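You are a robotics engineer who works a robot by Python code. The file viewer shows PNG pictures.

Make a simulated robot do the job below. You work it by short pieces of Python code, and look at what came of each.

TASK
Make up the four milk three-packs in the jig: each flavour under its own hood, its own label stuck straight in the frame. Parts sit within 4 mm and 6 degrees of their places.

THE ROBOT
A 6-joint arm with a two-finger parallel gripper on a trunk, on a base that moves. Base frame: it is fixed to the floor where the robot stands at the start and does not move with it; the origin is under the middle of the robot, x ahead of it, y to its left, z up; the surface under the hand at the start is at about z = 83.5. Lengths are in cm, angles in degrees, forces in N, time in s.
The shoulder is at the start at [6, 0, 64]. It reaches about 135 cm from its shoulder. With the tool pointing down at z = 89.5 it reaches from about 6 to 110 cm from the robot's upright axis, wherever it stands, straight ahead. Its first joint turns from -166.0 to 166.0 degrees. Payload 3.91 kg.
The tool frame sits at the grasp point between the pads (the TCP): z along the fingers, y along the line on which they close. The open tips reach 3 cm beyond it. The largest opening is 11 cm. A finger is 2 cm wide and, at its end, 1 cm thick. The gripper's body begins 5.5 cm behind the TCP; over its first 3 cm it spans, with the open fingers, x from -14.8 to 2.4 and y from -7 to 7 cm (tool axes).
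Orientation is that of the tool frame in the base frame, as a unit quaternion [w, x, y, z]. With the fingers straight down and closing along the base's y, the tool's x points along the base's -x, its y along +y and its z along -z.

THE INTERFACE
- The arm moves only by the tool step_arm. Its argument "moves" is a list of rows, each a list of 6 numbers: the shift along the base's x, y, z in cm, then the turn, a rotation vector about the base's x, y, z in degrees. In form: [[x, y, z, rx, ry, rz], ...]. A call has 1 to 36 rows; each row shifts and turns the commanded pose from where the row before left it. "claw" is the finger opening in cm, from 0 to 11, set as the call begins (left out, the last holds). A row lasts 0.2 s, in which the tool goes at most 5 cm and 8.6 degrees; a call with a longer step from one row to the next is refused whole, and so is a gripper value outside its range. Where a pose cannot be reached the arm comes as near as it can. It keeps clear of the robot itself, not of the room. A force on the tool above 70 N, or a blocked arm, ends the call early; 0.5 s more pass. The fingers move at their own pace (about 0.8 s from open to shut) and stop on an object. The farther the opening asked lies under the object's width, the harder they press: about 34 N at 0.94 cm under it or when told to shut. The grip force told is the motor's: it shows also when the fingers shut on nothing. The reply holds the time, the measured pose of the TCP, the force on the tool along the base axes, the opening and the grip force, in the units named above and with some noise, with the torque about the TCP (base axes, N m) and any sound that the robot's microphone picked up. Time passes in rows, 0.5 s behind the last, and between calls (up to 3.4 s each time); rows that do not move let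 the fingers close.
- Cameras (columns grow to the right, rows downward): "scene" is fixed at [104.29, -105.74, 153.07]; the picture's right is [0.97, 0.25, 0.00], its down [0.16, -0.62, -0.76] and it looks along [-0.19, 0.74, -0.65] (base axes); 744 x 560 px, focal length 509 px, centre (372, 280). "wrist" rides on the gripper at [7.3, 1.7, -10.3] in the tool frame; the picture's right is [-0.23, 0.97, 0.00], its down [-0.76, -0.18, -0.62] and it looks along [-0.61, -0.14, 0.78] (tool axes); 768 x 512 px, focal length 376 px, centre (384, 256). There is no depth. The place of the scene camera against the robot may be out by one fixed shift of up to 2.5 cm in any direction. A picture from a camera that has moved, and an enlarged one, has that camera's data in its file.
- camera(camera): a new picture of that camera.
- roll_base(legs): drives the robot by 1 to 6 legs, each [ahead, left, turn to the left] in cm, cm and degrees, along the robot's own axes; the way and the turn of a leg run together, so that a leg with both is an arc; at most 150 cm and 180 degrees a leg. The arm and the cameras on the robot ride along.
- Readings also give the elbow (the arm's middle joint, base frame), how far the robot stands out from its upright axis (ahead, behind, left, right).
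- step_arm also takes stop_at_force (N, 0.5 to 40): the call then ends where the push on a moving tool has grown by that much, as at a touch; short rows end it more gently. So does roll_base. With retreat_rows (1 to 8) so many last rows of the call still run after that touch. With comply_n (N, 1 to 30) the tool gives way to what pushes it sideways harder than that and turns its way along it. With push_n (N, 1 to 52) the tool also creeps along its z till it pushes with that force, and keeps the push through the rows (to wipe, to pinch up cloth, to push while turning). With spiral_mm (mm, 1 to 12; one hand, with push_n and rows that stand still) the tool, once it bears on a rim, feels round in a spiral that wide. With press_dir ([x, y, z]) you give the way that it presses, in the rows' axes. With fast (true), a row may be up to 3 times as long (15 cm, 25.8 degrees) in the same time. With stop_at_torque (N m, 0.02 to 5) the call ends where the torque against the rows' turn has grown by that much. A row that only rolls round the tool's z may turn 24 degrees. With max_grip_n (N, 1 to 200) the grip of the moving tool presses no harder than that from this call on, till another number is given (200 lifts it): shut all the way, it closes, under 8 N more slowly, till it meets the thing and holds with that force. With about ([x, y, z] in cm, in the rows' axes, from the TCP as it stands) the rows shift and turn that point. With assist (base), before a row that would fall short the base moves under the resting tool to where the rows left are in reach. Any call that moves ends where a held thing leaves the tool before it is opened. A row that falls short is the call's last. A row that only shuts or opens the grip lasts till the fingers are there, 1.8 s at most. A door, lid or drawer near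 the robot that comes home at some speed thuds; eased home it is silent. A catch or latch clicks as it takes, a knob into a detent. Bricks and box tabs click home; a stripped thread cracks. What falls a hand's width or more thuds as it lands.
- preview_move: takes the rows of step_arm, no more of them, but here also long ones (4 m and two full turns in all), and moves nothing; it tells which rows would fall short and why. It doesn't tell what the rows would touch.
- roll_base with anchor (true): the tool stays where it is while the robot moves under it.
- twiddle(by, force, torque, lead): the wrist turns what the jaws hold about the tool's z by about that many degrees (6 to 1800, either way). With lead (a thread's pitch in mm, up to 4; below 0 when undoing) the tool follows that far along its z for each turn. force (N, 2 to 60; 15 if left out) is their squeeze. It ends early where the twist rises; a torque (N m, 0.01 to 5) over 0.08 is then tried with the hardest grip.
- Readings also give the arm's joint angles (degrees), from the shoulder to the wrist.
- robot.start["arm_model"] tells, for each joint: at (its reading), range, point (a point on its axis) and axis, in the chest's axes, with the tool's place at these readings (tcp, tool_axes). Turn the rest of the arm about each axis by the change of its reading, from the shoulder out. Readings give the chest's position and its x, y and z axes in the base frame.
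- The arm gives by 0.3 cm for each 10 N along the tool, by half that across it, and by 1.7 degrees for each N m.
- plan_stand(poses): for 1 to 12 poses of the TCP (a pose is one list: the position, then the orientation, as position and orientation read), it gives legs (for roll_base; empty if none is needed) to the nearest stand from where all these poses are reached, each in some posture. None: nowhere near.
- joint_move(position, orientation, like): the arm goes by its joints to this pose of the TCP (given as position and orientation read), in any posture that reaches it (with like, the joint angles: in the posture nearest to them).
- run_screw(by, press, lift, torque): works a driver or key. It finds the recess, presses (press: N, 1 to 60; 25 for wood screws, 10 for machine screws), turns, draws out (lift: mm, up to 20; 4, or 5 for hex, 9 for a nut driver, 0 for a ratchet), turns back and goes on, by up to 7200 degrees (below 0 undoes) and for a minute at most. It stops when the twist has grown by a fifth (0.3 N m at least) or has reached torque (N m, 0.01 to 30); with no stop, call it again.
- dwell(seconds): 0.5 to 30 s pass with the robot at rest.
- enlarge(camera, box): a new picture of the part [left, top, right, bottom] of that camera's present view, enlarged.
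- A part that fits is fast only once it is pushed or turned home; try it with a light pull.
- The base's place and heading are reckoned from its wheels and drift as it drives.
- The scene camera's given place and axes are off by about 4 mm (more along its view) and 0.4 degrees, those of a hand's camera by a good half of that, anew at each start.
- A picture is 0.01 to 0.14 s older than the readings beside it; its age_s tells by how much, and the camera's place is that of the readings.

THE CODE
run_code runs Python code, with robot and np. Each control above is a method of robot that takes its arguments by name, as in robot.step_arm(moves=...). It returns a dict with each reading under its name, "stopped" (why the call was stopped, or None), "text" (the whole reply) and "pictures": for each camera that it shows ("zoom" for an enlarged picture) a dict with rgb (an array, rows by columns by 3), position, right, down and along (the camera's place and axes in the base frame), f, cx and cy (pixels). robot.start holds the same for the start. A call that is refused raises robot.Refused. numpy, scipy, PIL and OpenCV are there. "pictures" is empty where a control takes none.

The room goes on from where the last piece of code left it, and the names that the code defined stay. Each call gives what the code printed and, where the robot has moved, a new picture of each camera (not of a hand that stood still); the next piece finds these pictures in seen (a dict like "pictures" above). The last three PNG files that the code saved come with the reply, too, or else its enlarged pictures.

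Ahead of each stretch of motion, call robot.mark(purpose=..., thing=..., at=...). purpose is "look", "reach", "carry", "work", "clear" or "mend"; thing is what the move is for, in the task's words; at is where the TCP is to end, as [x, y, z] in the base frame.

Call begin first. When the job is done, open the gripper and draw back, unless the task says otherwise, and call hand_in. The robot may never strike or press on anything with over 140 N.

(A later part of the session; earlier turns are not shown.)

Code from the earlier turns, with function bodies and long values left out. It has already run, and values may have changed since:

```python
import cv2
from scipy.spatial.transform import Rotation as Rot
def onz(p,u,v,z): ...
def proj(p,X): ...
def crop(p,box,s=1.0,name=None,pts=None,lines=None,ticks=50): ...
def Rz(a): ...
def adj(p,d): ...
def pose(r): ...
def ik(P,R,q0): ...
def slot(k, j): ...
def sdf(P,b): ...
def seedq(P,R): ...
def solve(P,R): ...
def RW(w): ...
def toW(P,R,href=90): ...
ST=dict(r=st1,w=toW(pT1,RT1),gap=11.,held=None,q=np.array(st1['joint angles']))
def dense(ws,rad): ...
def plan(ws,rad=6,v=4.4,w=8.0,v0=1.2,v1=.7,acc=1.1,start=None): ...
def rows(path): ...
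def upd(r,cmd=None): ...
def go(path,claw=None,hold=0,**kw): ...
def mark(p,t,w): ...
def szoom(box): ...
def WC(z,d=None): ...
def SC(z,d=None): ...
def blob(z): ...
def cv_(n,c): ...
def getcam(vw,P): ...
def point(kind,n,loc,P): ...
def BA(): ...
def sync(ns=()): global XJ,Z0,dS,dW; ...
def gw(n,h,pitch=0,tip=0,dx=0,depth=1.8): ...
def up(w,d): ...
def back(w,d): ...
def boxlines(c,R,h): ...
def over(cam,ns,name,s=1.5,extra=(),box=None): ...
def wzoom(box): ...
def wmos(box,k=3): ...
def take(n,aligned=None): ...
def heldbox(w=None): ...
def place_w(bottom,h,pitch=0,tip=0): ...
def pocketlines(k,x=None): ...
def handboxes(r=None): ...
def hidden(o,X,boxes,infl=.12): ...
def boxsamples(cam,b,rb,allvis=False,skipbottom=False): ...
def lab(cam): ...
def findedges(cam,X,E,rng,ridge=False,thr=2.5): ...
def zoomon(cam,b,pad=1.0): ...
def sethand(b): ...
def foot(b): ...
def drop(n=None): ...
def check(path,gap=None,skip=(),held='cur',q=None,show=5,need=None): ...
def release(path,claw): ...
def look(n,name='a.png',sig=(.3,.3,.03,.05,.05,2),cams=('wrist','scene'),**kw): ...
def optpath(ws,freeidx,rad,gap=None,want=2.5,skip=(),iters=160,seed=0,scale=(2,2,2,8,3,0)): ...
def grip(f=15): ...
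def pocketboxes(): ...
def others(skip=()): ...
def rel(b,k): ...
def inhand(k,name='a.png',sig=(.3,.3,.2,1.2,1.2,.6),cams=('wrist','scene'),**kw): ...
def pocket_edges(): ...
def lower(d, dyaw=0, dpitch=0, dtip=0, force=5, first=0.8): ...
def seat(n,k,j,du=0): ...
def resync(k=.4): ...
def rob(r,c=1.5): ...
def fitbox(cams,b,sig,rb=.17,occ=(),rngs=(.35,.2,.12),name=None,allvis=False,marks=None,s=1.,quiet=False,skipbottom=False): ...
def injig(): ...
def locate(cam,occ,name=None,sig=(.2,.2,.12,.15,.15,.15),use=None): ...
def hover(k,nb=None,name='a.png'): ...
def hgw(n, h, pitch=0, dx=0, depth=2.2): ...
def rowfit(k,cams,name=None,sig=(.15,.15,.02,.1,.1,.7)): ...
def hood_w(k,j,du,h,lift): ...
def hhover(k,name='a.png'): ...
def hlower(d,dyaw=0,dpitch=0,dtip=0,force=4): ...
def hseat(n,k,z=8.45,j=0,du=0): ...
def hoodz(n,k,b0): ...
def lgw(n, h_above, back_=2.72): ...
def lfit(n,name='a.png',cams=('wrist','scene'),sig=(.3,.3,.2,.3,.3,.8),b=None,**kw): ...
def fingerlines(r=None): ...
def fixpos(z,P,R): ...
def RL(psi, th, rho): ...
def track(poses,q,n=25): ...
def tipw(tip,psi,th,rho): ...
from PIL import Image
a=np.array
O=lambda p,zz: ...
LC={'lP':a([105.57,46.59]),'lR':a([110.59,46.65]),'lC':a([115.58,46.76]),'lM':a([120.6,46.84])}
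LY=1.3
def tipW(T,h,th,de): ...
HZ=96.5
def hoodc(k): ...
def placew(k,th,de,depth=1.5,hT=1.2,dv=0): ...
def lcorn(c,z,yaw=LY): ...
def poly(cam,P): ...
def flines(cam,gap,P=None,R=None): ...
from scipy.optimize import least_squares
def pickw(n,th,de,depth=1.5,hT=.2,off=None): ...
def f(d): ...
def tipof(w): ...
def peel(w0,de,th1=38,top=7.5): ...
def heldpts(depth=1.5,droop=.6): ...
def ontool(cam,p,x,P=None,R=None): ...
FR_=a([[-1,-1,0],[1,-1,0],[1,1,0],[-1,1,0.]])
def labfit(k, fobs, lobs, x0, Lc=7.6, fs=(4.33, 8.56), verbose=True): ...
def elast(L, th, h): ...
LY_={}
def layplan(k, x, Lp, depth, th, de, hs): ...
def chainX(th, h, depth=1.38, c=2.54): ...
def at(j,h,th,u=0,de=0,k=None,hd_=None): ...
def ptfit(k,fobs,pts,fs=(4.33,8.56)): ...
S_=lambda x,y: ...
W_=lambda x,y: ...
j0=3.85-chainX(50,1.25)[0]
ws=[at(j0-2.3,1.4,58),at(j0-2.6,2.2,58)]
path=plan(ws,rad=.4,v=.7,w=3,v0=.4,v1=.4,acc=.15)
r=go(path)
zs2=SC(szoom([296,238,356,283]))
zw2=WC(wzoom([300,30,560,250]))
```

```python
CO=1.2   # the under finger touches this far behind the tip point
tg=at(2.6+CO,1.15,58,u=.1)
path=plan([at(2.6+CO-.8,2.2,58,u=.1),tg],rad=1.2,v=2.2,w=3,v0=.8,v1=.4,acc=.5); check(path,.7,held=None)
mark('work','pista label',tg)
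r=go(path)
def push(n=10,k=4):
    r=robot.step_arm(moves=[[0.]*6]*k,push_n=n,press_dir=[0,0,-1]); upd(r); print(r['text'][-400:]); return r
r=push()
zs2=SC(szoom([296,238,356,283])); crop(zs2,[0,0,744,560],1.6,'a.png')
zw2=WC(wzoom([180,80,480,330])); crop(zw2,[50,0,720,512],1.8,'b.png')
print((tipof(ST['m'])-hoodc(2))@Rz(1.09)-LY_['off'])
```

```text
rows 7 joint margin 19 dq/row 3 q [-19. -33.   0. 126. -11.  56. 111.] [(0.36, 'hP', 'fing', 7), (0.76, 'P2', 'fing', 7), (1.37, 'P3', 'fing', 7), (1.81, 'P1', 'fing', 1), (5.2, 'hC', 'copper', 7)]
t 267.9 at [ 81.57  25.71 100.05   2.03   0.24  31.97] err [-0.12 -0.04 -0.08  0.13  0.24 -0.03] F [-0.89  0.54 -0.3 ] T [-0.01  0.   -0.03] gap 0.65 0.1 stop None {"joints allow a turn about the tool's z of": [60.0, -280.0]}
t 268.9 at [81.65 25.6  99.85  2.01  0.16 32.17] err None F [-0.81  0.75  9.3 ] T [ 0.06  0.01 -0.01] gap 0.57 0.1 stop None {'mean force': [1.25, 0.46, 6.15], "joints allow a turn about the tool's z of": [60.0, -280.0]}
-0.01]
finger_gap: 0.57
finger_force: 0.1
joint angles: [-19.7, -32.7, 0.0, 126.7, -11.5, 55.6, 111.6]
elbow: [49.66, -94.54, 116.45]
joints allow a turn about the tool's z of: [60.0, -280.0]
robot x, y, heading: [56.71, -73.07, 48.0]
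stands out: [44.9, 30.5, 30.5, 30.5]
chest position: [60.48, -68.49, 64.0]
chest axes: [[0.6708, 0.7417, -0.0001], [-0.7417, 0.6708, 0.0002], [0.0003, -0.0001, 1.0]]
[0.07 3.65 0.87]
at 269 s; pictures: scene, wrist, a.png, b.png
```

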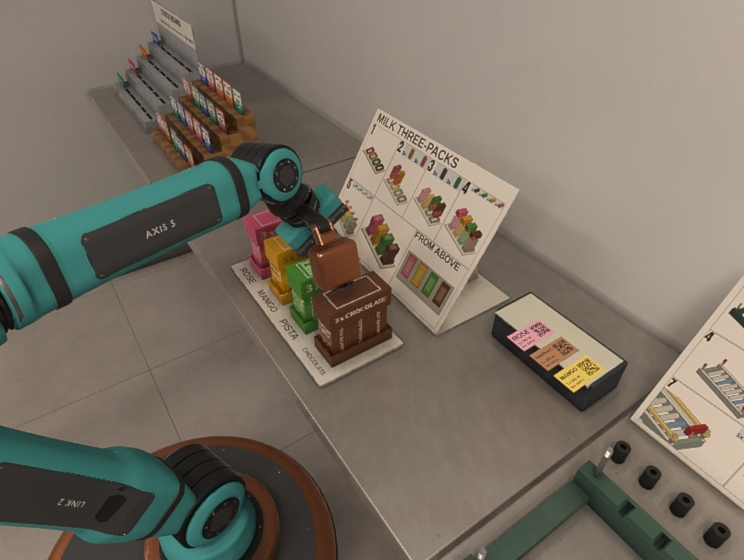

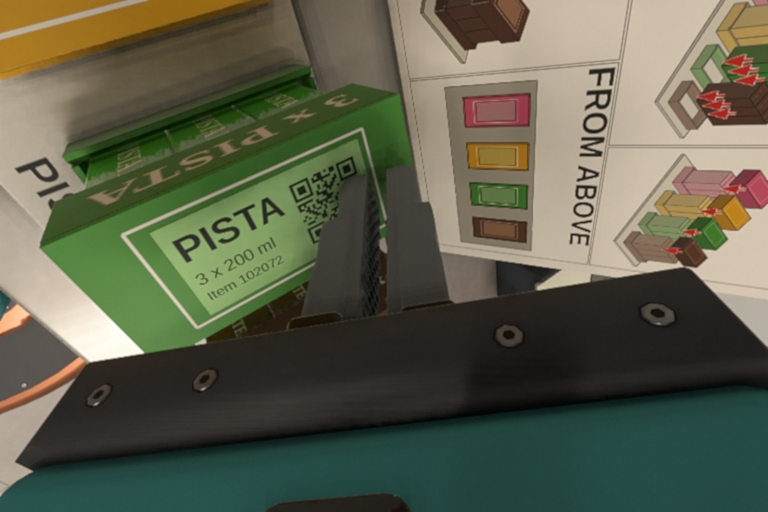

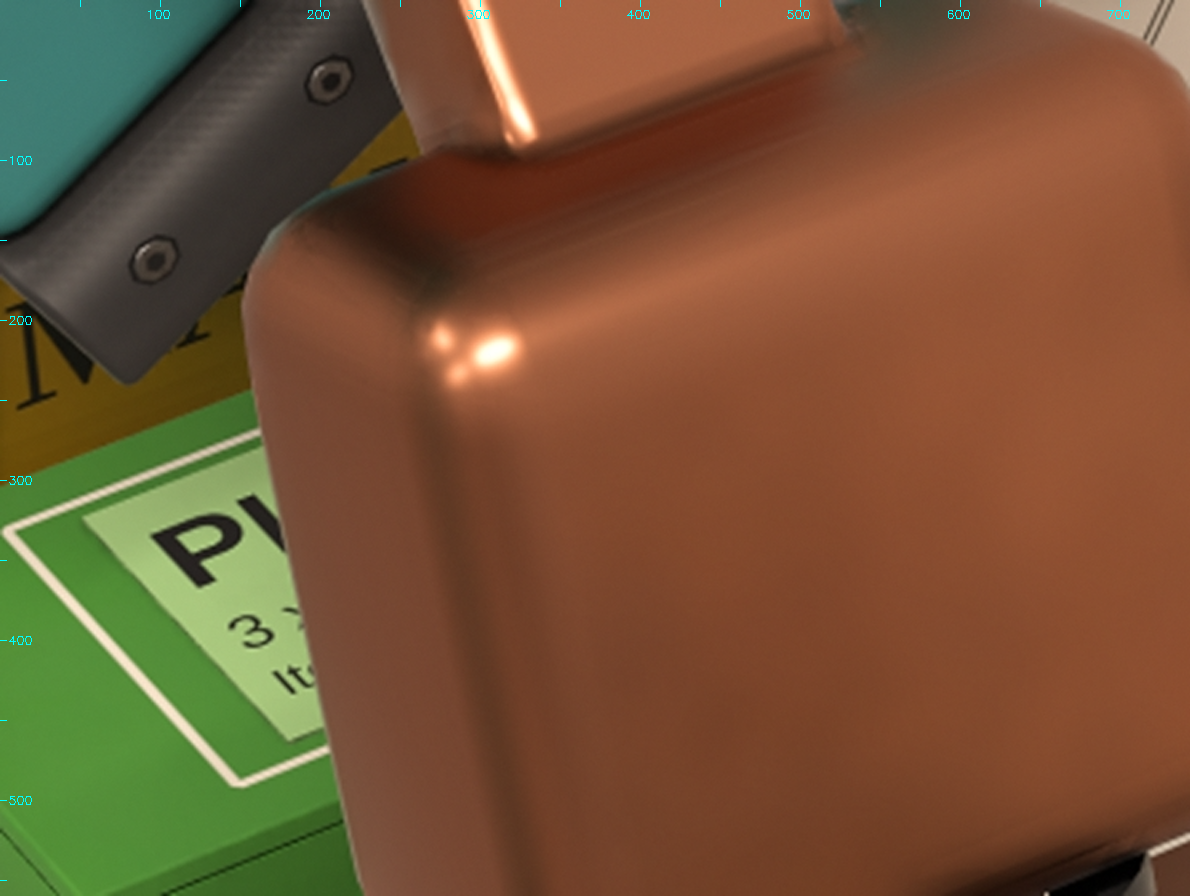

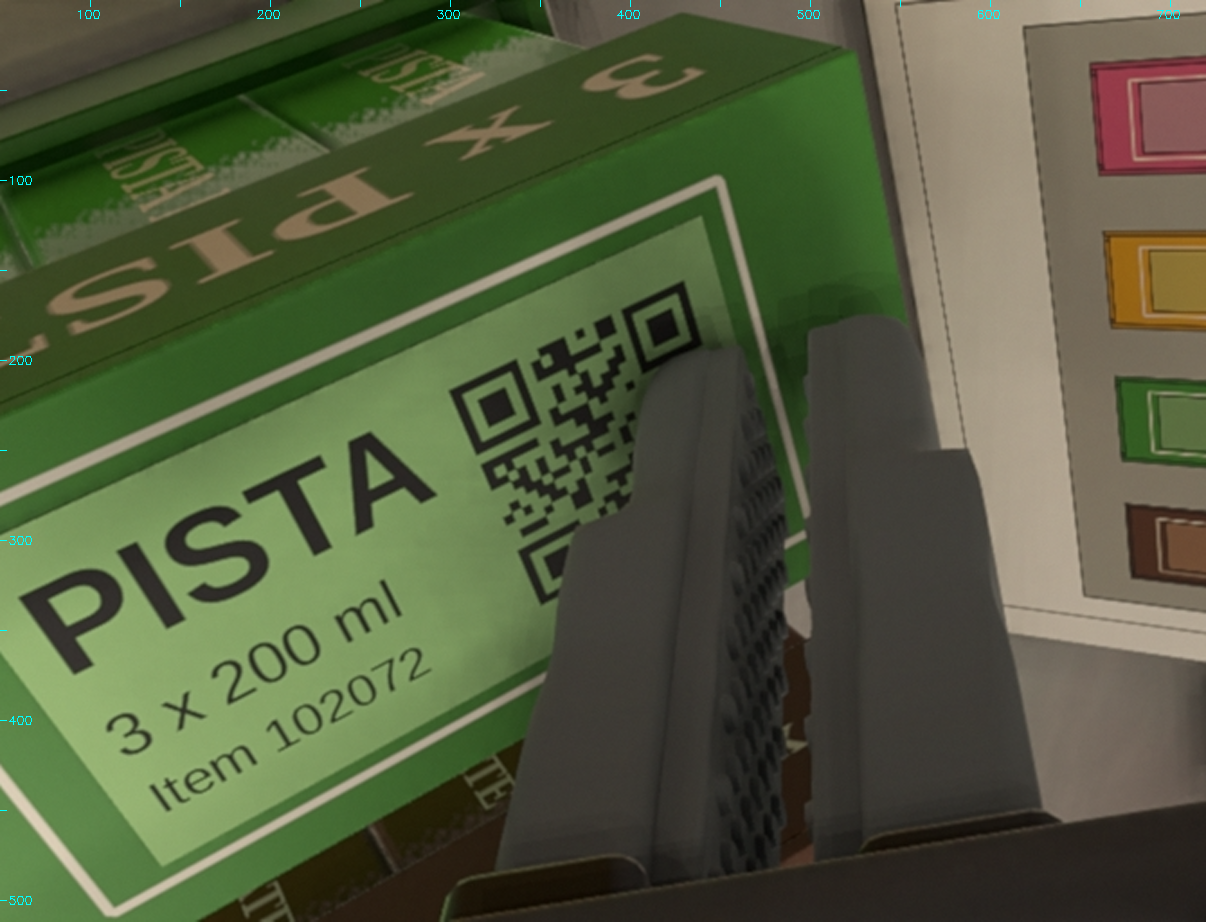

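```python
def push(n=10,k=4):
    w=ST['w'].copy()
    r=robot.step_arm(moves=[[0.]*6]*k,push_n=n,press_dir=[0,0,-1]); upd(r)
    if not r['stopped']: w[2]=ST['m'][2]-.02*r['ft_force'][2]; ST['w']=w
    return r
def hop(dj,du=0,lift=.9,down=.45):
    w=ST['w']; d=np.r_[Rz(1.09)@[du,dj,0],0,0,0]
    return a([w,up(w,lift*.8)+d*.05,up(w,lift)+d*.5,up(w,lift*.8)+d*.95,up(w,lift-down)+d])
ST['w']=up(tg,ST['m'][2]-.19-tg[2])
for dj in (-2.55,-2.55):
    p=hop(dj); mark('work','pista label',p[-1]); r=go(p); r=push()
zw2=WC(wzoom([240,60,540,310])); crop(zw2,[50,0,720,512],1.8,'b.png')
print((tipof(ST['m'])-hoodc(2))@Rz(1.09)-LY_['off'])
```

```text
t 270.1 at [ 81.5   23.2  100.02   2.02   0.2   32.07] err [-0.24 -0.   -0.09  0.12  0.2   0.07] F [ 0.17  0.56 -0.3 ] T [-0.01  0.02 -0.02] gap 0.68 0.0 stop None {"joints allow a turn about the tool's z of": [60.0, -280.0]}
t 271.1 at [81.62 23.05 99.85  1.89  0.12 32.16] err None F [-1.22  1.06  9.4 ] T [ 0.07 -0.    0.04] gap 0.55 0.1 stop None {'mean force': [-0.48, 0.63, 6.53], "joints allow a turn about the tool's z of": [60.0, -280.0]}
t 272.3 at [81.64 20.6  99.85  2.06  0.32 32.11] err [-0.15 -0.06 -0.26  0.15  0.32  0.11] F [-0.2   0.22  0.  ] T [0.01 0.01 0.  ] gap 0.64 0.0 stop None {"joints allow a turn about the tool's z of": [50.0, -280.0]}
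t 273.3 at [81.68 20.52 99.84  2.12  0.15 32.29] err None F [ 1.26  1.14 10.8 ] T [ 0.08 -0.03 -0.04] gap 0.58 0.0 stop None {'mean force': [0.68, 0.89, 7.31], "joints allow a turn about the tool's z of": [50.0, -280.0]}
[-0.   -1.43  0.86]
at 273 s; pictures: scene, wrist, b.png
```

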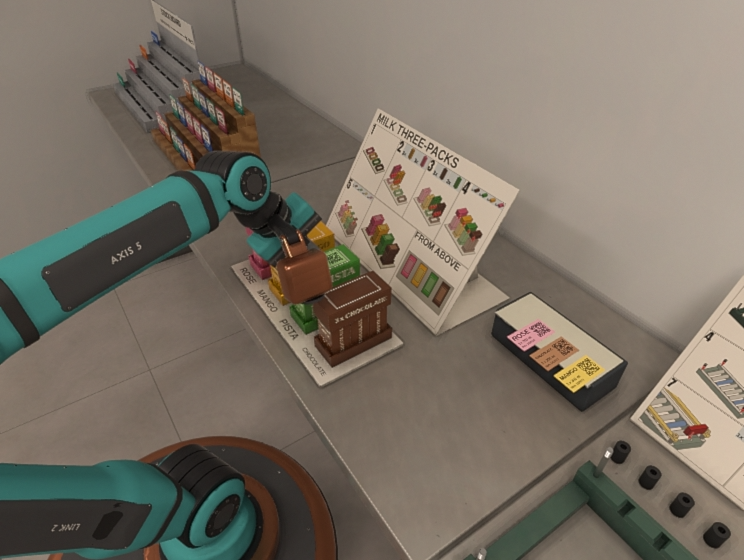

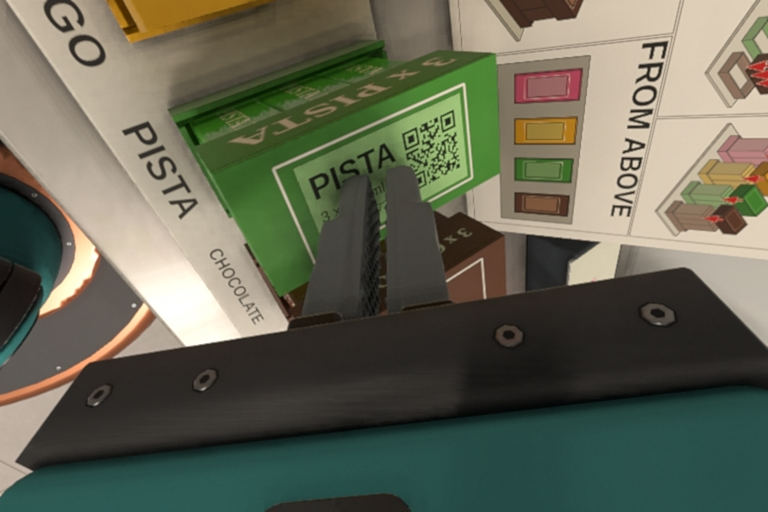

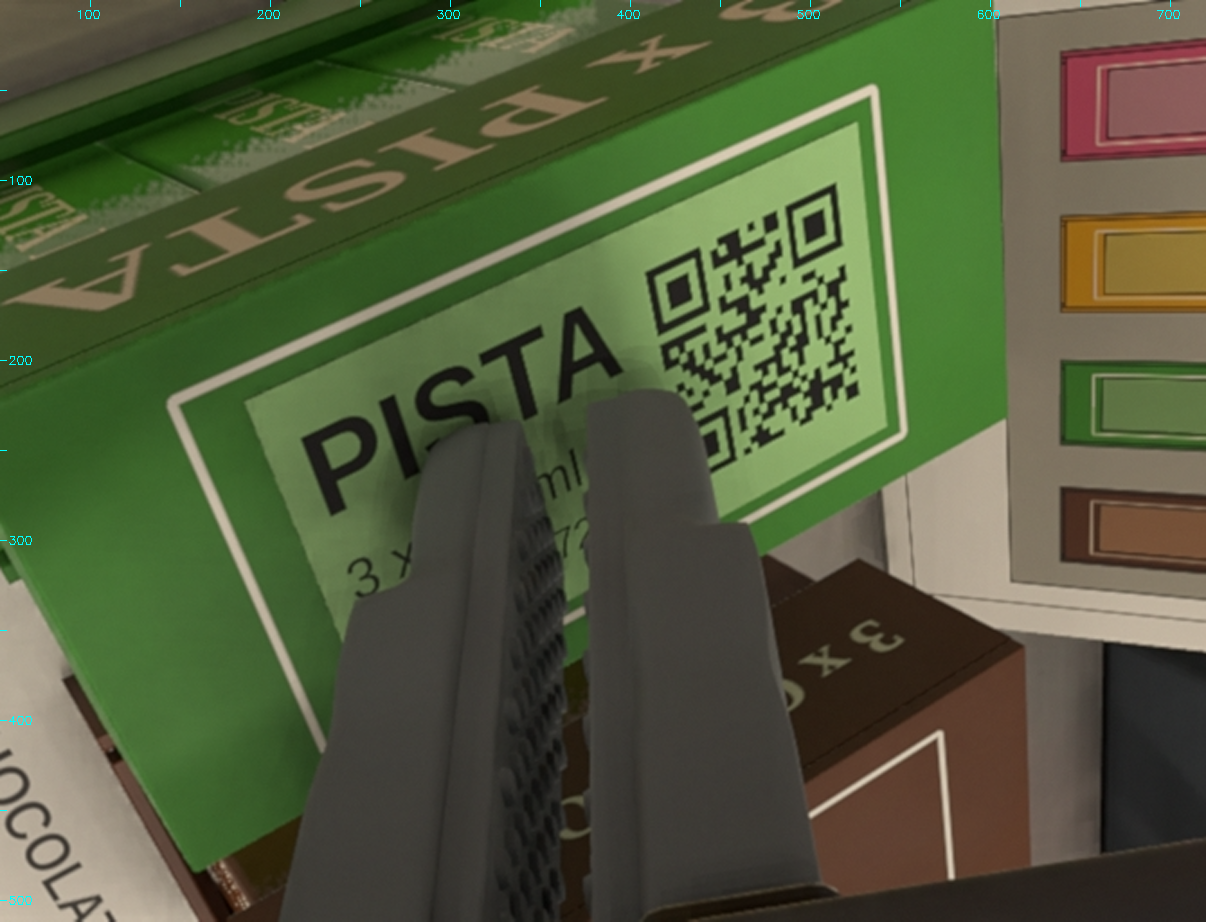

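```python
def pickw(n,th,de,depth=1.5,hT=.4,off=None):
    off=a([.3,.42,.1]) if off is None else off
    T=np.r_[LC[n],90.4+hT]+off+Rz(LY)@[0,-3.81+depth,0]; return tipW(T,LY,th,de)
wp=pickw('lR',20,0); w0=ST['w']
pre=wp+[0,-2.9,.5,0,0,0]
p1=plan([up(w0,3.0),a([95,27,104,1.5,0,45]),a([109,35.5,96.5,1.3,0,62]),pre],rad=4,v=4.2,w=6,v1=1.1)
p2=plan([wp],v=1.1,v0=1.1,v1=.3,acc=.3,start=p1[-1]); path=np.r_[p1,p2[1:]]
q=check(path,2.8,show=6,held=None); print(np.round(path[::2],1))
```

```text
rows 18 joint margin 11 dq/row 15 q [ 32. -15.   0. 135. 101.  32. -26.] [(0.09, 'hP', 'fing', 1), (0.49, 'P1', 'fing', 1), (0.97, 'P3', 'fing', 1), (1.12, 'disp', 'fing', 18), (2.8, 'hC', 'fing', 3), (2.98, 'P2', 'fing', 1)]
[[ 81.8  20.7  99.6   1.9   0.   32. ]
 [ 83.5  21.5 102.7   1.8   0.   33.7]
 [ 90.1  24.7 103.5   1.6   0.   40.2]
 [ 96.9  28.2 102.9   1.5   0.   47.4]
 [103.   31.9  99.7   1.4   0.   54.8]
 [108.4  35.4  96.5   1.3   0.   61.9]
 [110.5  38.2  93.4   1.3   0.   68.1]
 [111.   39.9  92.3   1.3   0.   70. ]
 [111.   41.2  92.1   1.3   0.   70. ]
 [111.   41.9  91.9   1.3   0.   70. ]]
at 273 s; pictures: none, as the robot has not moved
```

```python
mark('reach','rose label',wp)
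R_=rows(path)
r=robot.step_arm(moves=R_[:2]); 
r=robot.step_arm(moves=R_[2:],claw=2.8,max_grip_n=200) if not r['stopped'] else r
ST['gap']=2.8; upd(r,None if (r['stopped'] or 'cut short' in r) else path[-1])
zs=SC(szoom([296,238,356,283])); crop(zs,[0,0,744,560],1.6,'a.png')
zw=WC(wzoom([280,80,520,300])); crop(zw,[0,0,768,512],1.6,'b.png')
```

```text
t 277.8 at [110.86  41.94  91.75   1.28   0.24  69.51] err [-0.15  0.   -0.18 -0.02  0.24 -0.49] F [ 0.51  0.19 -0.8 ] T [ 0.01 -0.02 -0.02] gap 2.75 0.0 stop None {"joints allow a turn about the tool's z of": [190.0, -140.0]}
at 278 s; pictures: scene, wrist, a.png, b.png
```

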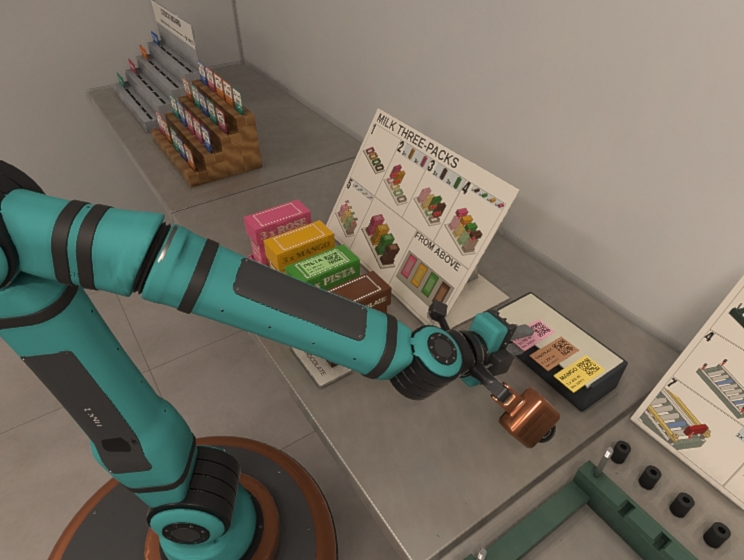

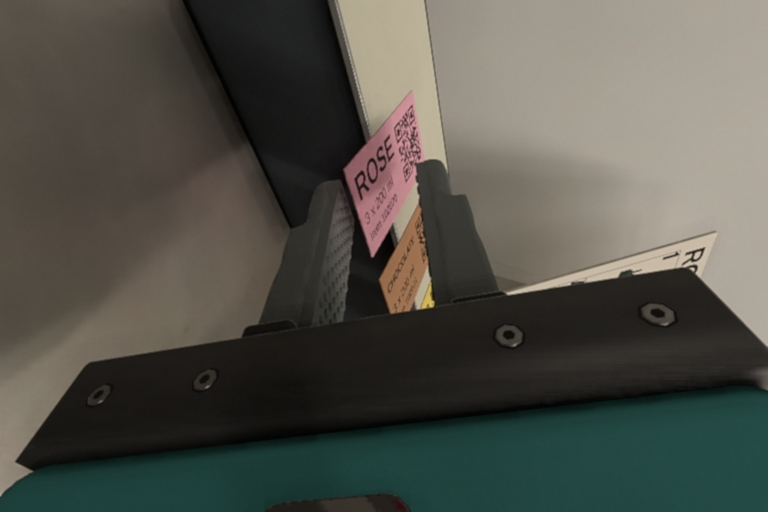

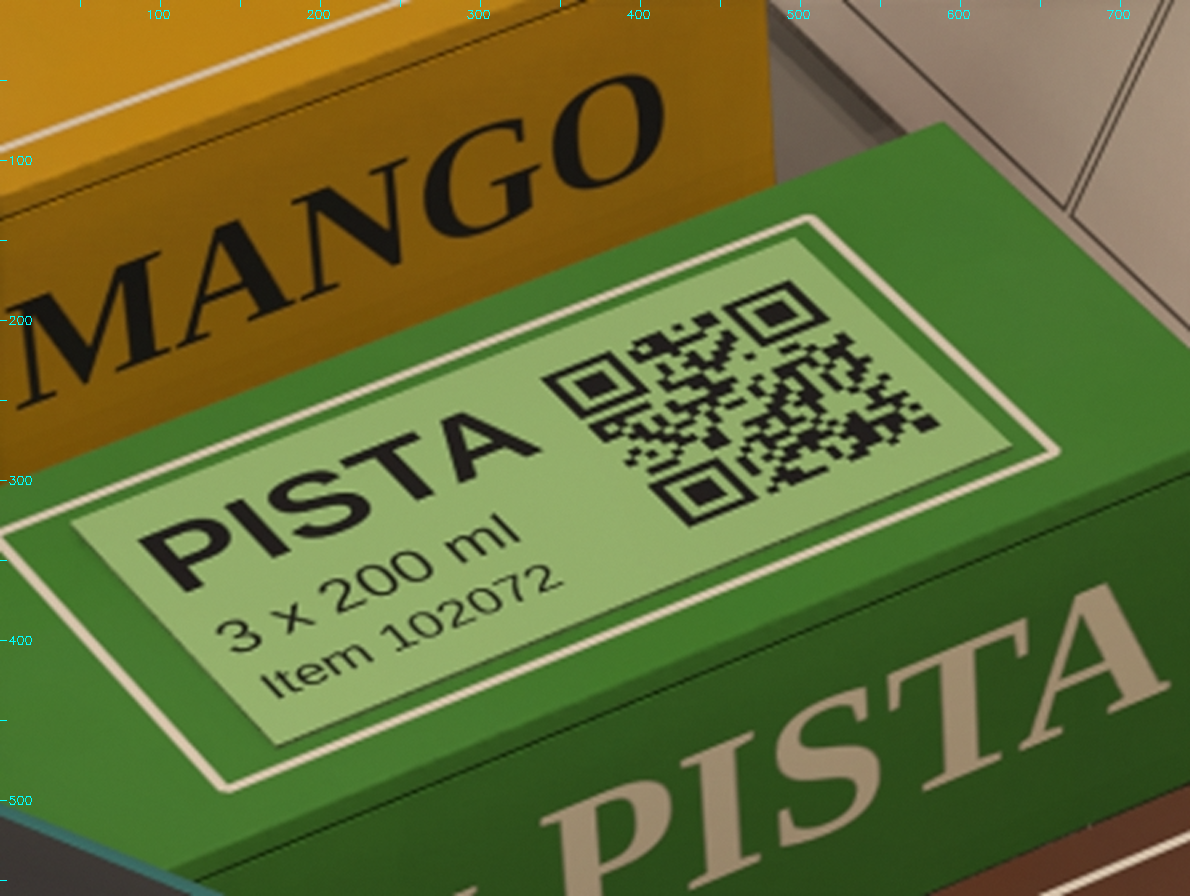

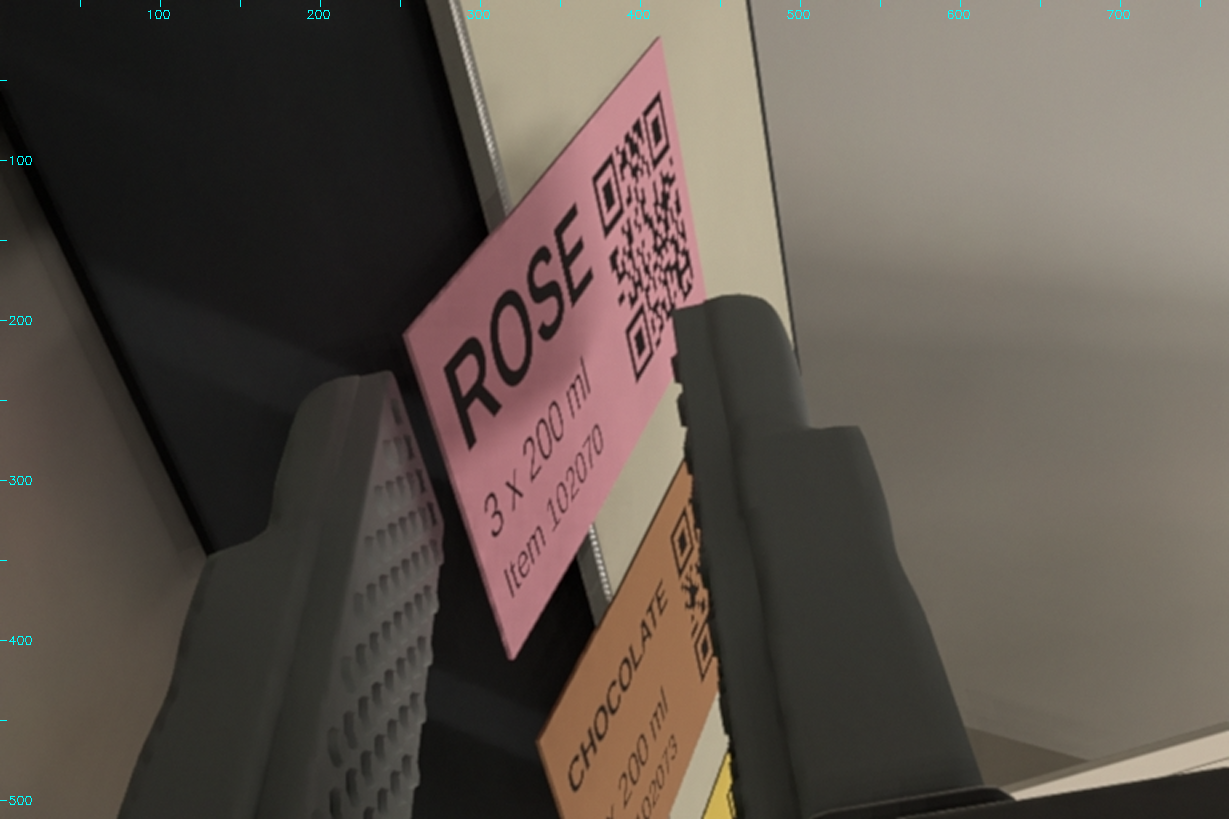

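```python
def pinchfit(n,cam,px,idx):
    def f(d):
        P=lcorn(LC[n],90.4); c=P.mean(0)
        f.P=(P-c)@Rot.from_rotvec(np.radians(d[3:])).as_matrix().T+c+d[:3]
        return np.r_[(proj(cam,f.P[idx])-px).ravel()/2,d[3:]/.3]
    s=least_squares(f,np.zeros(6)); f(s.x); print(s.x,np.round(s.fun,1))
    P,R=pose(ST['r']); T=(f.P-P)@R; print(T,'tip',P+R[:,2]*3); return T
T=pinchfit('lR',zw,a([[403,335],[511,661],[659,36]])/1.6,[0,1,3])
def labelpos(k,cam,fr,lb):
    H_=cv2.getPerspectiveTransform(np.float32(fr),np.float32(FR_[:,:2]*[4.33/2,8.56/2]))
    p=cv2.perspectiveTransform(np.float32(lb)[None],H_)[0]; d=(p[2]+p[3]-p[0]-p[1])/2
    print('label in frame: centre',p.mean(0),'yaw',np.degrees(np.arctan2(-d[0],d[1])).round(2),'len',np.linalg.norm(d).round(2),'wid',np.linalg.norm((p[1]+p[2]-p[0]-p[3])/2).round(2))
    c=np.mean([onz(cam,*q,HZ) for q in fr],0); print('frame centre in pocket axes',(c-slot(k,0))@Rz(1.09))
labelpos(2,adj(zs,[-.06,.05,0,0,0,0]),a([[-3,536],[227,790],[1058,451],[811,217]])/1.6,a([[70,522],[277,745],[1013,446],[795,238]])/1.6)
```

```text
[ 0.11  0.1   0.1   0.16  0.01 -0.15] [ 0.4  0.2  0.1  0.1 -0.6 -0.4  0.5  0.  -0.5]
[[ 1.98 -0.83  1.37]
 [-1.83 -0.84  1.38]
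 [-1.82  1.85  8.51]
 [ 1.99  1.85  8.5 ]] tip [110.81  44.75  90.7 ]
label in frame: centre [-0.05  0.18] yaw -0.05 len 7.61 wid 3.84
frame centre in pocket axes [-0.1  -0.17 12.29]
at 278 s; pictures: none, as the robot has not moved
```

```python
mark('reach','rose label',ST['w'])
r=grip(20); ST['gap']=.04
zw=WC(wzoom([280,80,520,300])); crop(zw,[0,0,768,512],1.4,'b.png')
def carrypath(k,de,depth,off,th=45,hend=3.0,hd_=1.6,via=()):
    LY_.update(k=k,off=a(off))
    p1=plan(peel(ST['w'],de,38,6.0),rad=1,v=1.1,w=5,v0=.4,v1=1.1,acc=.25)
    h0=(7.62-depth)*np.sin(np.radians(th))+.25
    A=lambda h,hh=None:at(3.78-chainX(th,h,depth)[0],h if hh is None else hh,th,0,de,k,hd_)
    top=A(h0,h0+2.6)
    p2=plan([up(p1[-1],3.5)]+list(via)+[top+[3.5,0,.3,0,0,0],A(h0,h0+.6)],rad=3.5,v=3.8,w=5,v0=1.1,v1=.6,start=p1[-1])
    p3=plan([A(h) for h in np.linspace(h0,hend,4)],rad=.2,v=.55,w=3,v0=.55,v1=.3,acc=.1,start=p2[-1])
    return p1,np.r_[p2,p3[1:]]
ST['held']=heldpts(1.55,.45)
p1,p2=carrypath(0,0,1.55,[.5,.42,-.06],via=[a([94,27,106.3,1.4,0,47])])
path=np.r_[p1,p2[1:]]
q=check(path[:-5],.04,show=6); q=check(path,.04,held=None); print(np.round(path[::2],1))
fin=at(3.78-chainX(52,1.25,1.55)[0],1.25,52,0,0,0,1.6); print(ik(fin[:3],RW(fin),q))
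print(robot.preview_move(moves=rows(path)[:36])['text'])
```

```text
t 279.1 at [110.67  41.9   91.81   1.74   0.77  69.75] err [-0.34 -0.04 -0.12  0.44  0.77 -0.25] F [0.1  0.49 0.1 ] T [ 0.05 -0.02 -0.03] gap 0.06 23.9 stop None {'mean force': [-0.12, 0.05, 0.11], "joints allow a turn about the tool's z of": [190.0, -140.0]}
rows 28 joint margin 12 dq/row 13 q [-58. -27.   0. 123. -42.  62. 160.] [(-1.86, 'disp', 'held', 1), (-0.03, 'hR', 'held', 28), (0.37, 'R2', 'held', 28), (1.99, 'R3', 'held', 28), (2.48, 'hM', 'held', 25), (2.99, 'M2', 'held', 25)]
rows 33 joint margin 10 dq/row 13 q [-60. -27.   0. 125. -43.  63. 162.] [(0.78, 'disp', 'fing', 1), (2.21, 'hR', 'fing', 33), (2.61, 'R1', 'fing', 33), (2.61, 'R3', 'fing', 33), (4.42, 'R2', 'fing', 33)]
[[111.   41.9  91.9   1.3   0.   70. ]
 [111.   42.4  93.    1.3   0.   66.4]
 [111.   43.2  94.8   1.3   0.   60.7]
 [111.   44.   96.7   1.3   0.   54.6]
 [111.   44.4  98.7   1.3   0.   52. ]
 [110.   43.4 102.3   1.3   0.   51.7]
 [105.1  38.3 103.7   1.3   0.   50.3]
 [100.   33.2 104.9   1.4   0.   48.8]
 [ 94.8  28.1 106.    1.4   0.   47.3]
 [ 88.   25.7 106.2   1.4   0.   46.6]
 [ 80.8  24.2 106.2   1.5   0.   46.1]
 [ 73.7  22.6 106.1   1.5   0.   45.5]
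 [ 67.1  21.3 105.8   1.6   0.   45.1]
 [ 63.5  21.  104.2   1.6   0.   45. ]
 [ 62.7  21.  103.2   1.6   0.   45. ]
 [ 62.7  20.4 102.5   1.6   0.   45. ]
 [ 62.7  20.  101.8   1.6   0.   45. ]]
(array([-57.69, -26.16,   0.  , 124.15, -34.85,  63.21, 156.84]), True)
every row is in reach
at 279 s; pictures: scene, wrist, b.png
```

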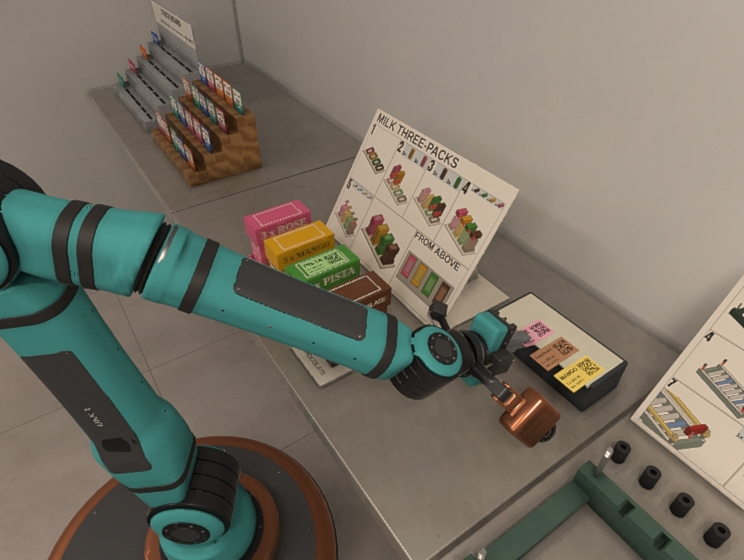

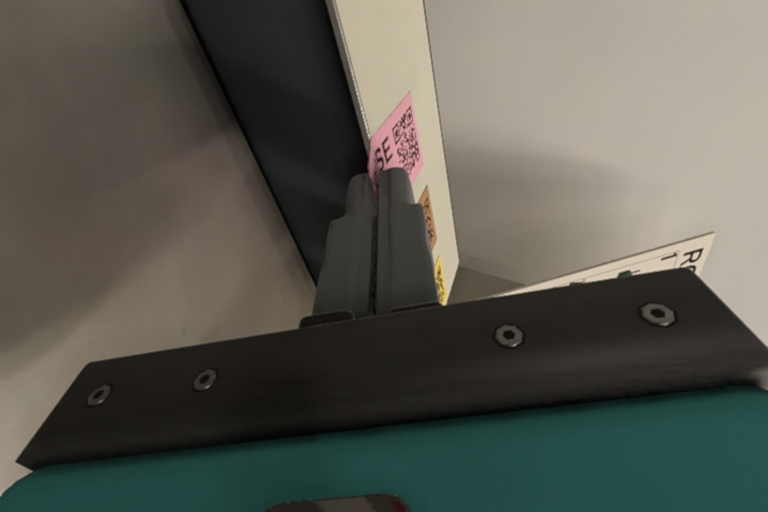

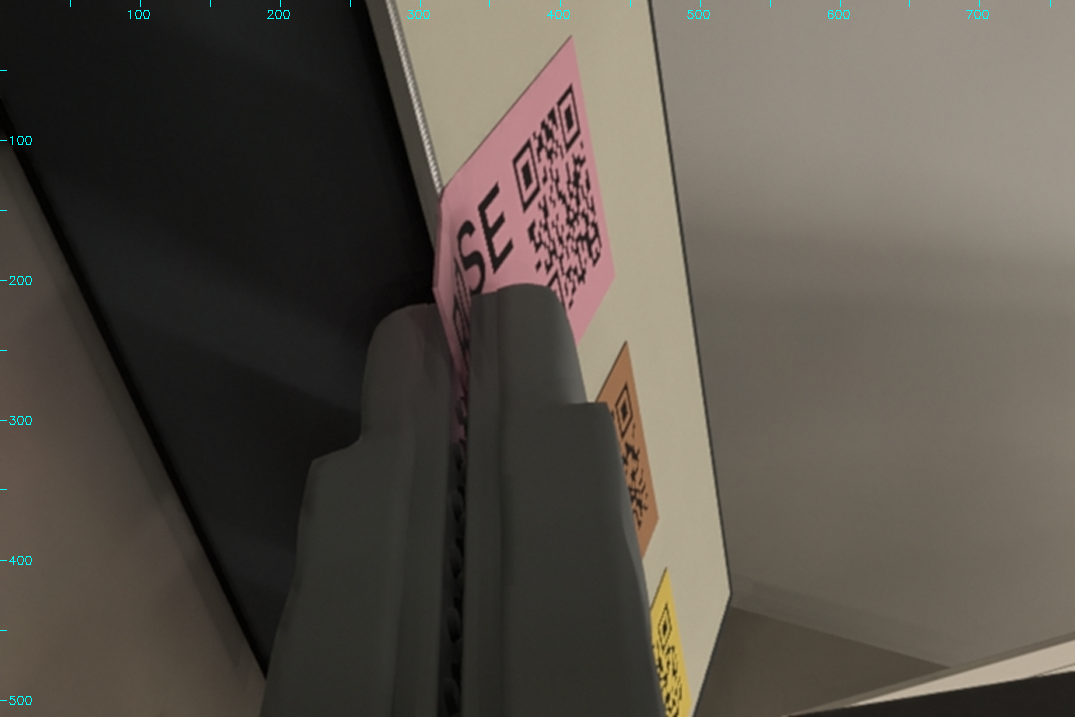

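```python
ST['held']=heldpts(1.45,.45)
p1,p2=carrypath(0,0,1.45,[.45,.42,-.06],via=[a([94,27,106.5,1.4,0,47])])
mark('work','rose label',p1[-1]); r=go(p1)
print(r['finger_gap'],r['finger_force'])
wpk=robot.camera(camera='wrist')['pictures']['wrist']['rgb']
pink=lambda im:((im[...,0].astype(int)-im[...,1]>30)&(im[...,2].astype(int)-im[...,1]>0)).sum()
n1=pink(np.asarray(wpk)[80:180,355:400]); n2=pink(np.asarray(wpk)[:330,200:350]); print('pink by the fingers',n1,'on the liner',n2)
Image.fromarray(wpk).save('c.png')
if not r['stopped'] and n1>60 and n2<300:
    mark('carry','rose label',p2[-1]); r=go(p2)
    zs2=SC(szoom([248,188,308,233])); crop(zs2,[0,0,744,560],1.6,'a.png')
    zw2=WC(wzoom([240,50,480,270])); crop(zw2,[100,0,680,512],2.0,'b.png')
```

```text
t 281.2 at [110.93  44.55  98.49   1.    -0.2   51.99] err [-0.03  0.15 -0.26 -0.3  -0.2  -0.01] F [-0.55  0.31  1.  ] T [-0.02 -0.01  0.  ] gap 0.03 24.1 stop None {"joints allow a turn about the tool's z of": [140.0, -200.0]}
0.03 24.1
pink by the fingers 170 on the liner 0
t 286.8 at [ 62.46  19.82 101.29   1.67   0.06  44.84] err [-0.22  0.1  -0.27  0.07  0.06 -0.16] F [0.07 0.07 0.7 ] T [-0.02 -0.01  0.  ] gap 0.03 24.0 stop None {"joints allow a turn about the tool's z of": [10.0, -330.0]}
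at 287 s; pictures: scene, wrist, c.png, a.png, b.png
```

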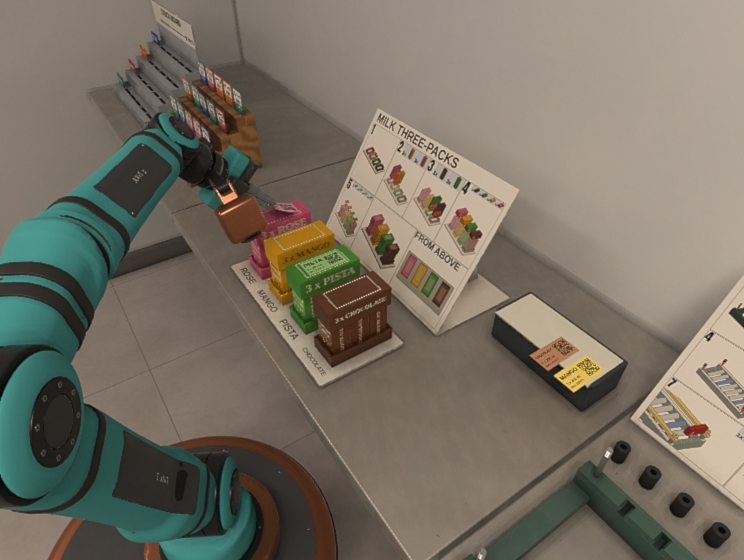

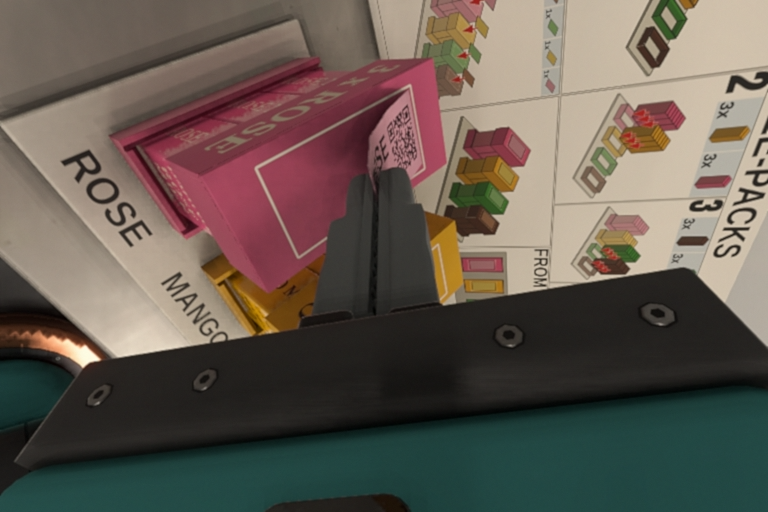

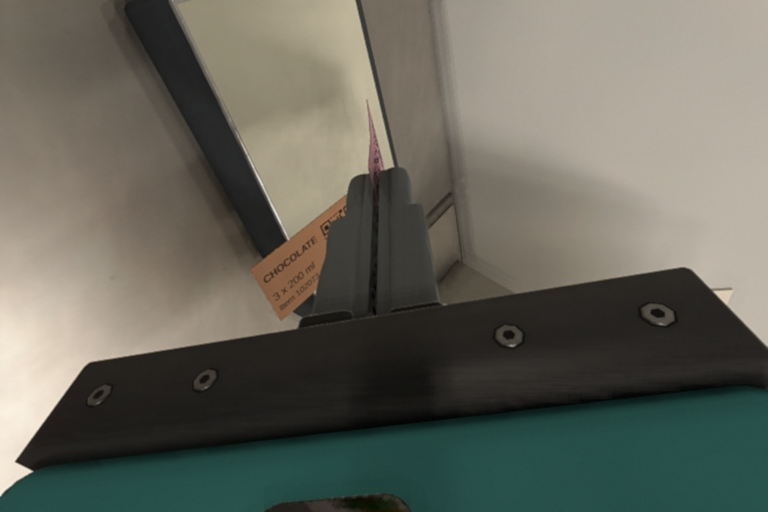

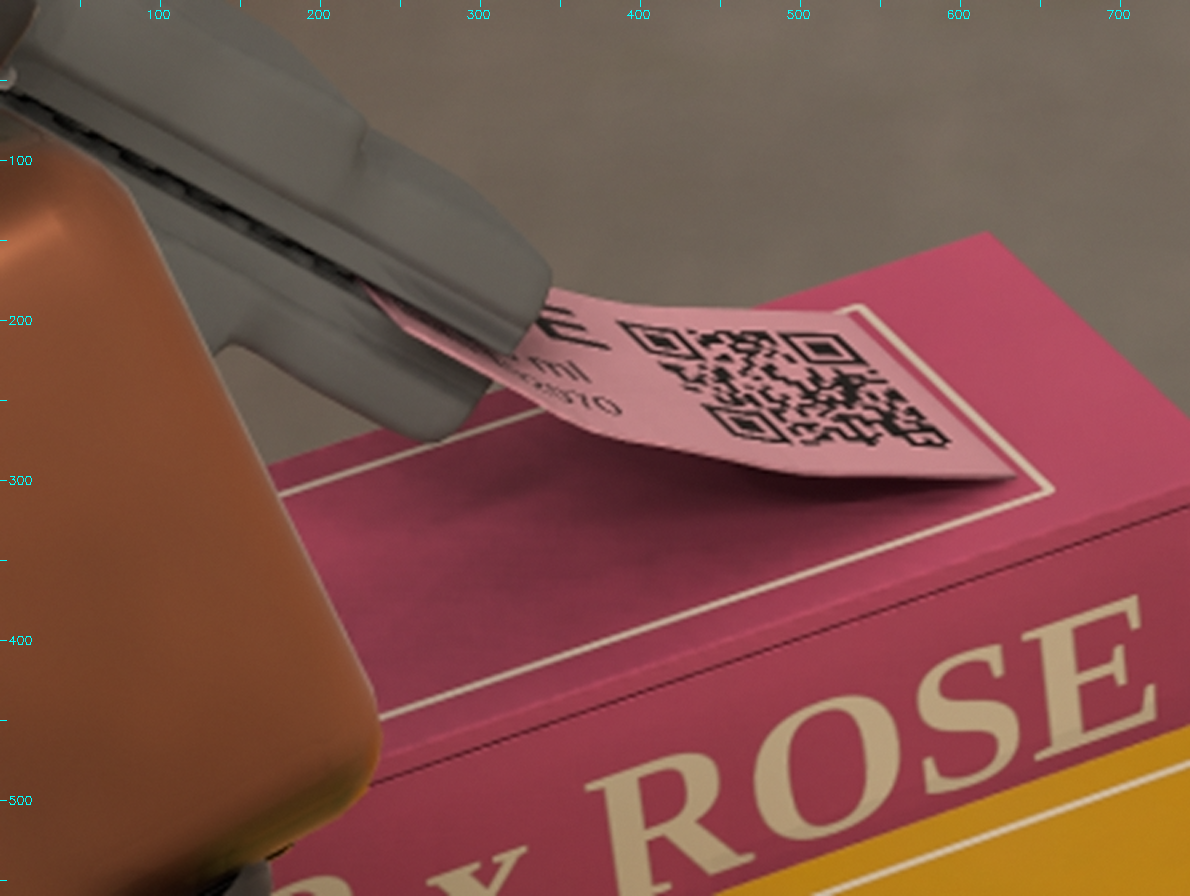

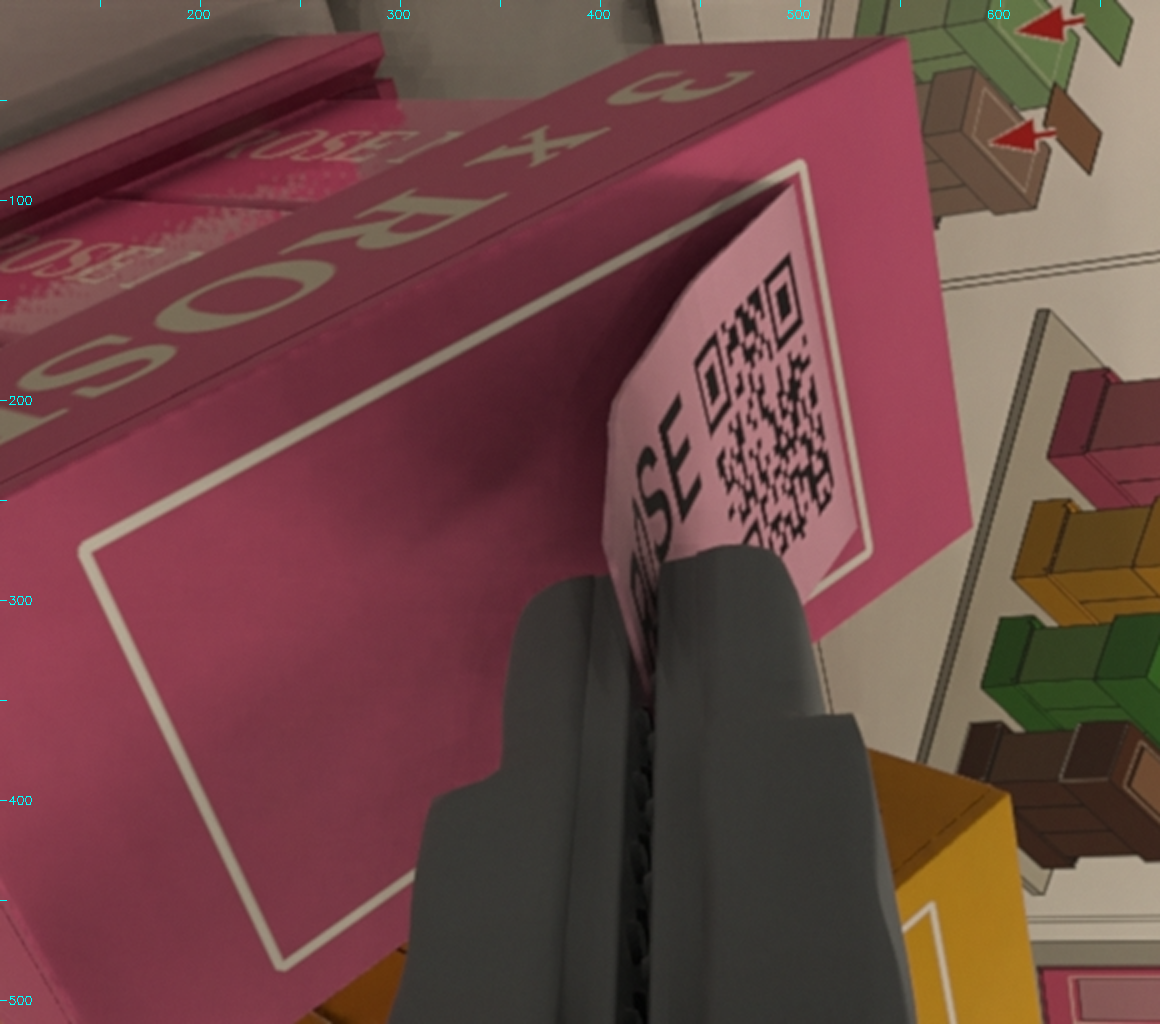

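```python
S_=lambda x,y:a([x,y])/1.6; W_=lambda x,y:a([x,y])/2+[100,0]
fobs=[(0,zs2,2,S_(1051,489)),(0,zs2,3,S_(860,307)),(1,zw2,0,W_(85,551)),(1,zw2,1,W_(282,966)),(1,zw2,3,W_(801,165)),(1,zw2,2,W_(868,550))]
lobs=[(0,zs2,1,S_(406,329)),(0,zs2,2,S_(1016,477)),(1,zw2,3,W_(795,183)),(1,zw2,2,W_(858,524)),(1,zw2,0,W_(604,535))]
x,Lp=labfit(0,fobs,lobs,[0,.5,2,0,-30,0],Lc=7.47)
print('cmd tip',(tipof(ST['w'])-hoodc(0))@Rz(1.09))
```

```text
label centre/yaw,pitch,roll [ -0.12   0.93   2.01   0.52 -31.87   0.43] sd [0.02 0.02 0.02 0.26 0.25 0.48]
scene shift [-0.09  0.01 -0.03  0.03 -0.09 -0.19] wrist shift [ 0.26  0.06 -0.17  0.19  0.04  0.13]
corners NL,NR,FR,FL
 [[-2.   -2.25  4.  ]
 [ 1.81 -2.23  3.97]
 [ 1.75  4.11  0.03]
 [-2.06  4.09  0.05]]
[-0.1  1.  -0.6 -0.1 -0.  -0.2  0.5  0.1  0.1 -0.5  0.6  0.4 -0.1 -0.1  0.8 -0.8 -0.1 -0.4 -1.1  0.7 -0.   0.1 -0.3  0.  -0.1  0.1 -0.2 -0.5  0.9
  0.2 -0.6  0.5  0.1  0.3  0.3]
cmd tip [ 0.45 -1.12  2.94]
at 287 s; pictures: none, as the robot has not moved
```

```python
def lay(k,x,Lp,depth,de,th=45,aim=3.76,seq=((46,2.6),(48,2.0),(50,1.6),(52,1.25))):
    w=ST['w']; near=(Lp[0]+Lp[1])/2; far=(Lp[2]+Lp[3])/2
    tip=near+Rz(x[3])@a([0,np.cos(np.radians(th)),-np.sin(np.radians(th))])*depth
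    LY_.update(k=k,off=(tipof(w)-hoodc(k))@Rz(1.09)-tip,hd=w[3]-x[3],de=de,depth=depth)
    e=np.linalg.norm((far-tip)[:2])-chainX(th,tip[2],depth)[0]; print('off',LY_['off'],'tip',tip,'model error',e)
    ws=[at(aim-chainX(t,h,depth)[0],h,t,0,de,k,LY_['hd']) for t,h in seq]; LY_['j0']=aim-chainX(*seq[-1],depth)[0]
    return plan(ws,rad=.2,v=.42,w=2.5,v0=.3,v1=.2,acc=.1)
path=lay(0,x,Lp,1.45,0); check(path,.04,held=None); print(np.round(path,2))
mark('carry','rose label',path[-1]); r=go(path)
zs2=SC(szoom([248,188,308,233])); crop(zs2,[0,0,744,560],1.6,'a.png')
zw2=WC(wzoom([280,60,520,280])); crop(zw2,[100,0,680,512],2.0,'b.png')
```

```text
off [ 0.55  0.09 -0.02] tip [-0.1  -1.22  2.96] model error -0.023522237756116837
rows 6 joint margin 9 dq/row 2 q [-58. -26.   0. 124. -35.  64. 158.] [(0.59, 'hR', 'fing', 6), (0.99, 'R1', 'fing', 6), (1.24, 'R3', 'fing', 6), (3.73, 'R2', 'fing', 6), (5.22, 'hM', 'fing', 6)]
[[ 62.69  19.72 101.56   1.6    0.    45.  ]
 [ 62.73  19.48 101.39   1.33   0.    44.48]
 [ 62.77  19.25 101.14   1.09   0.    43.61]
 [ 62.78  19.2  100.79   1.08   0.    42.27]
 [ 62.78  19.21 100.49   1.08   0.    40.67]
 [ 62.78  19.23 100.26   1.08   0.    39.18]
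 [ 62.78  19.25 100.09   1.08   0.    38.  ]]
t 288.4 at [ 62.51  19.23 100.04   1.19   0.15  37.8 ] err [-0.27 -0.02 -0.05  0.12  0.15 -0.2 ] F [0.22 0.2  0.  ] T [-0.02  0.01  0.01] gap 0.03 23.4 stop None {"joints allow a turn about the tool's z of": [10.0, -330.0]}
at 288 s; pictures: scene, wrist, a.png, b.png
```

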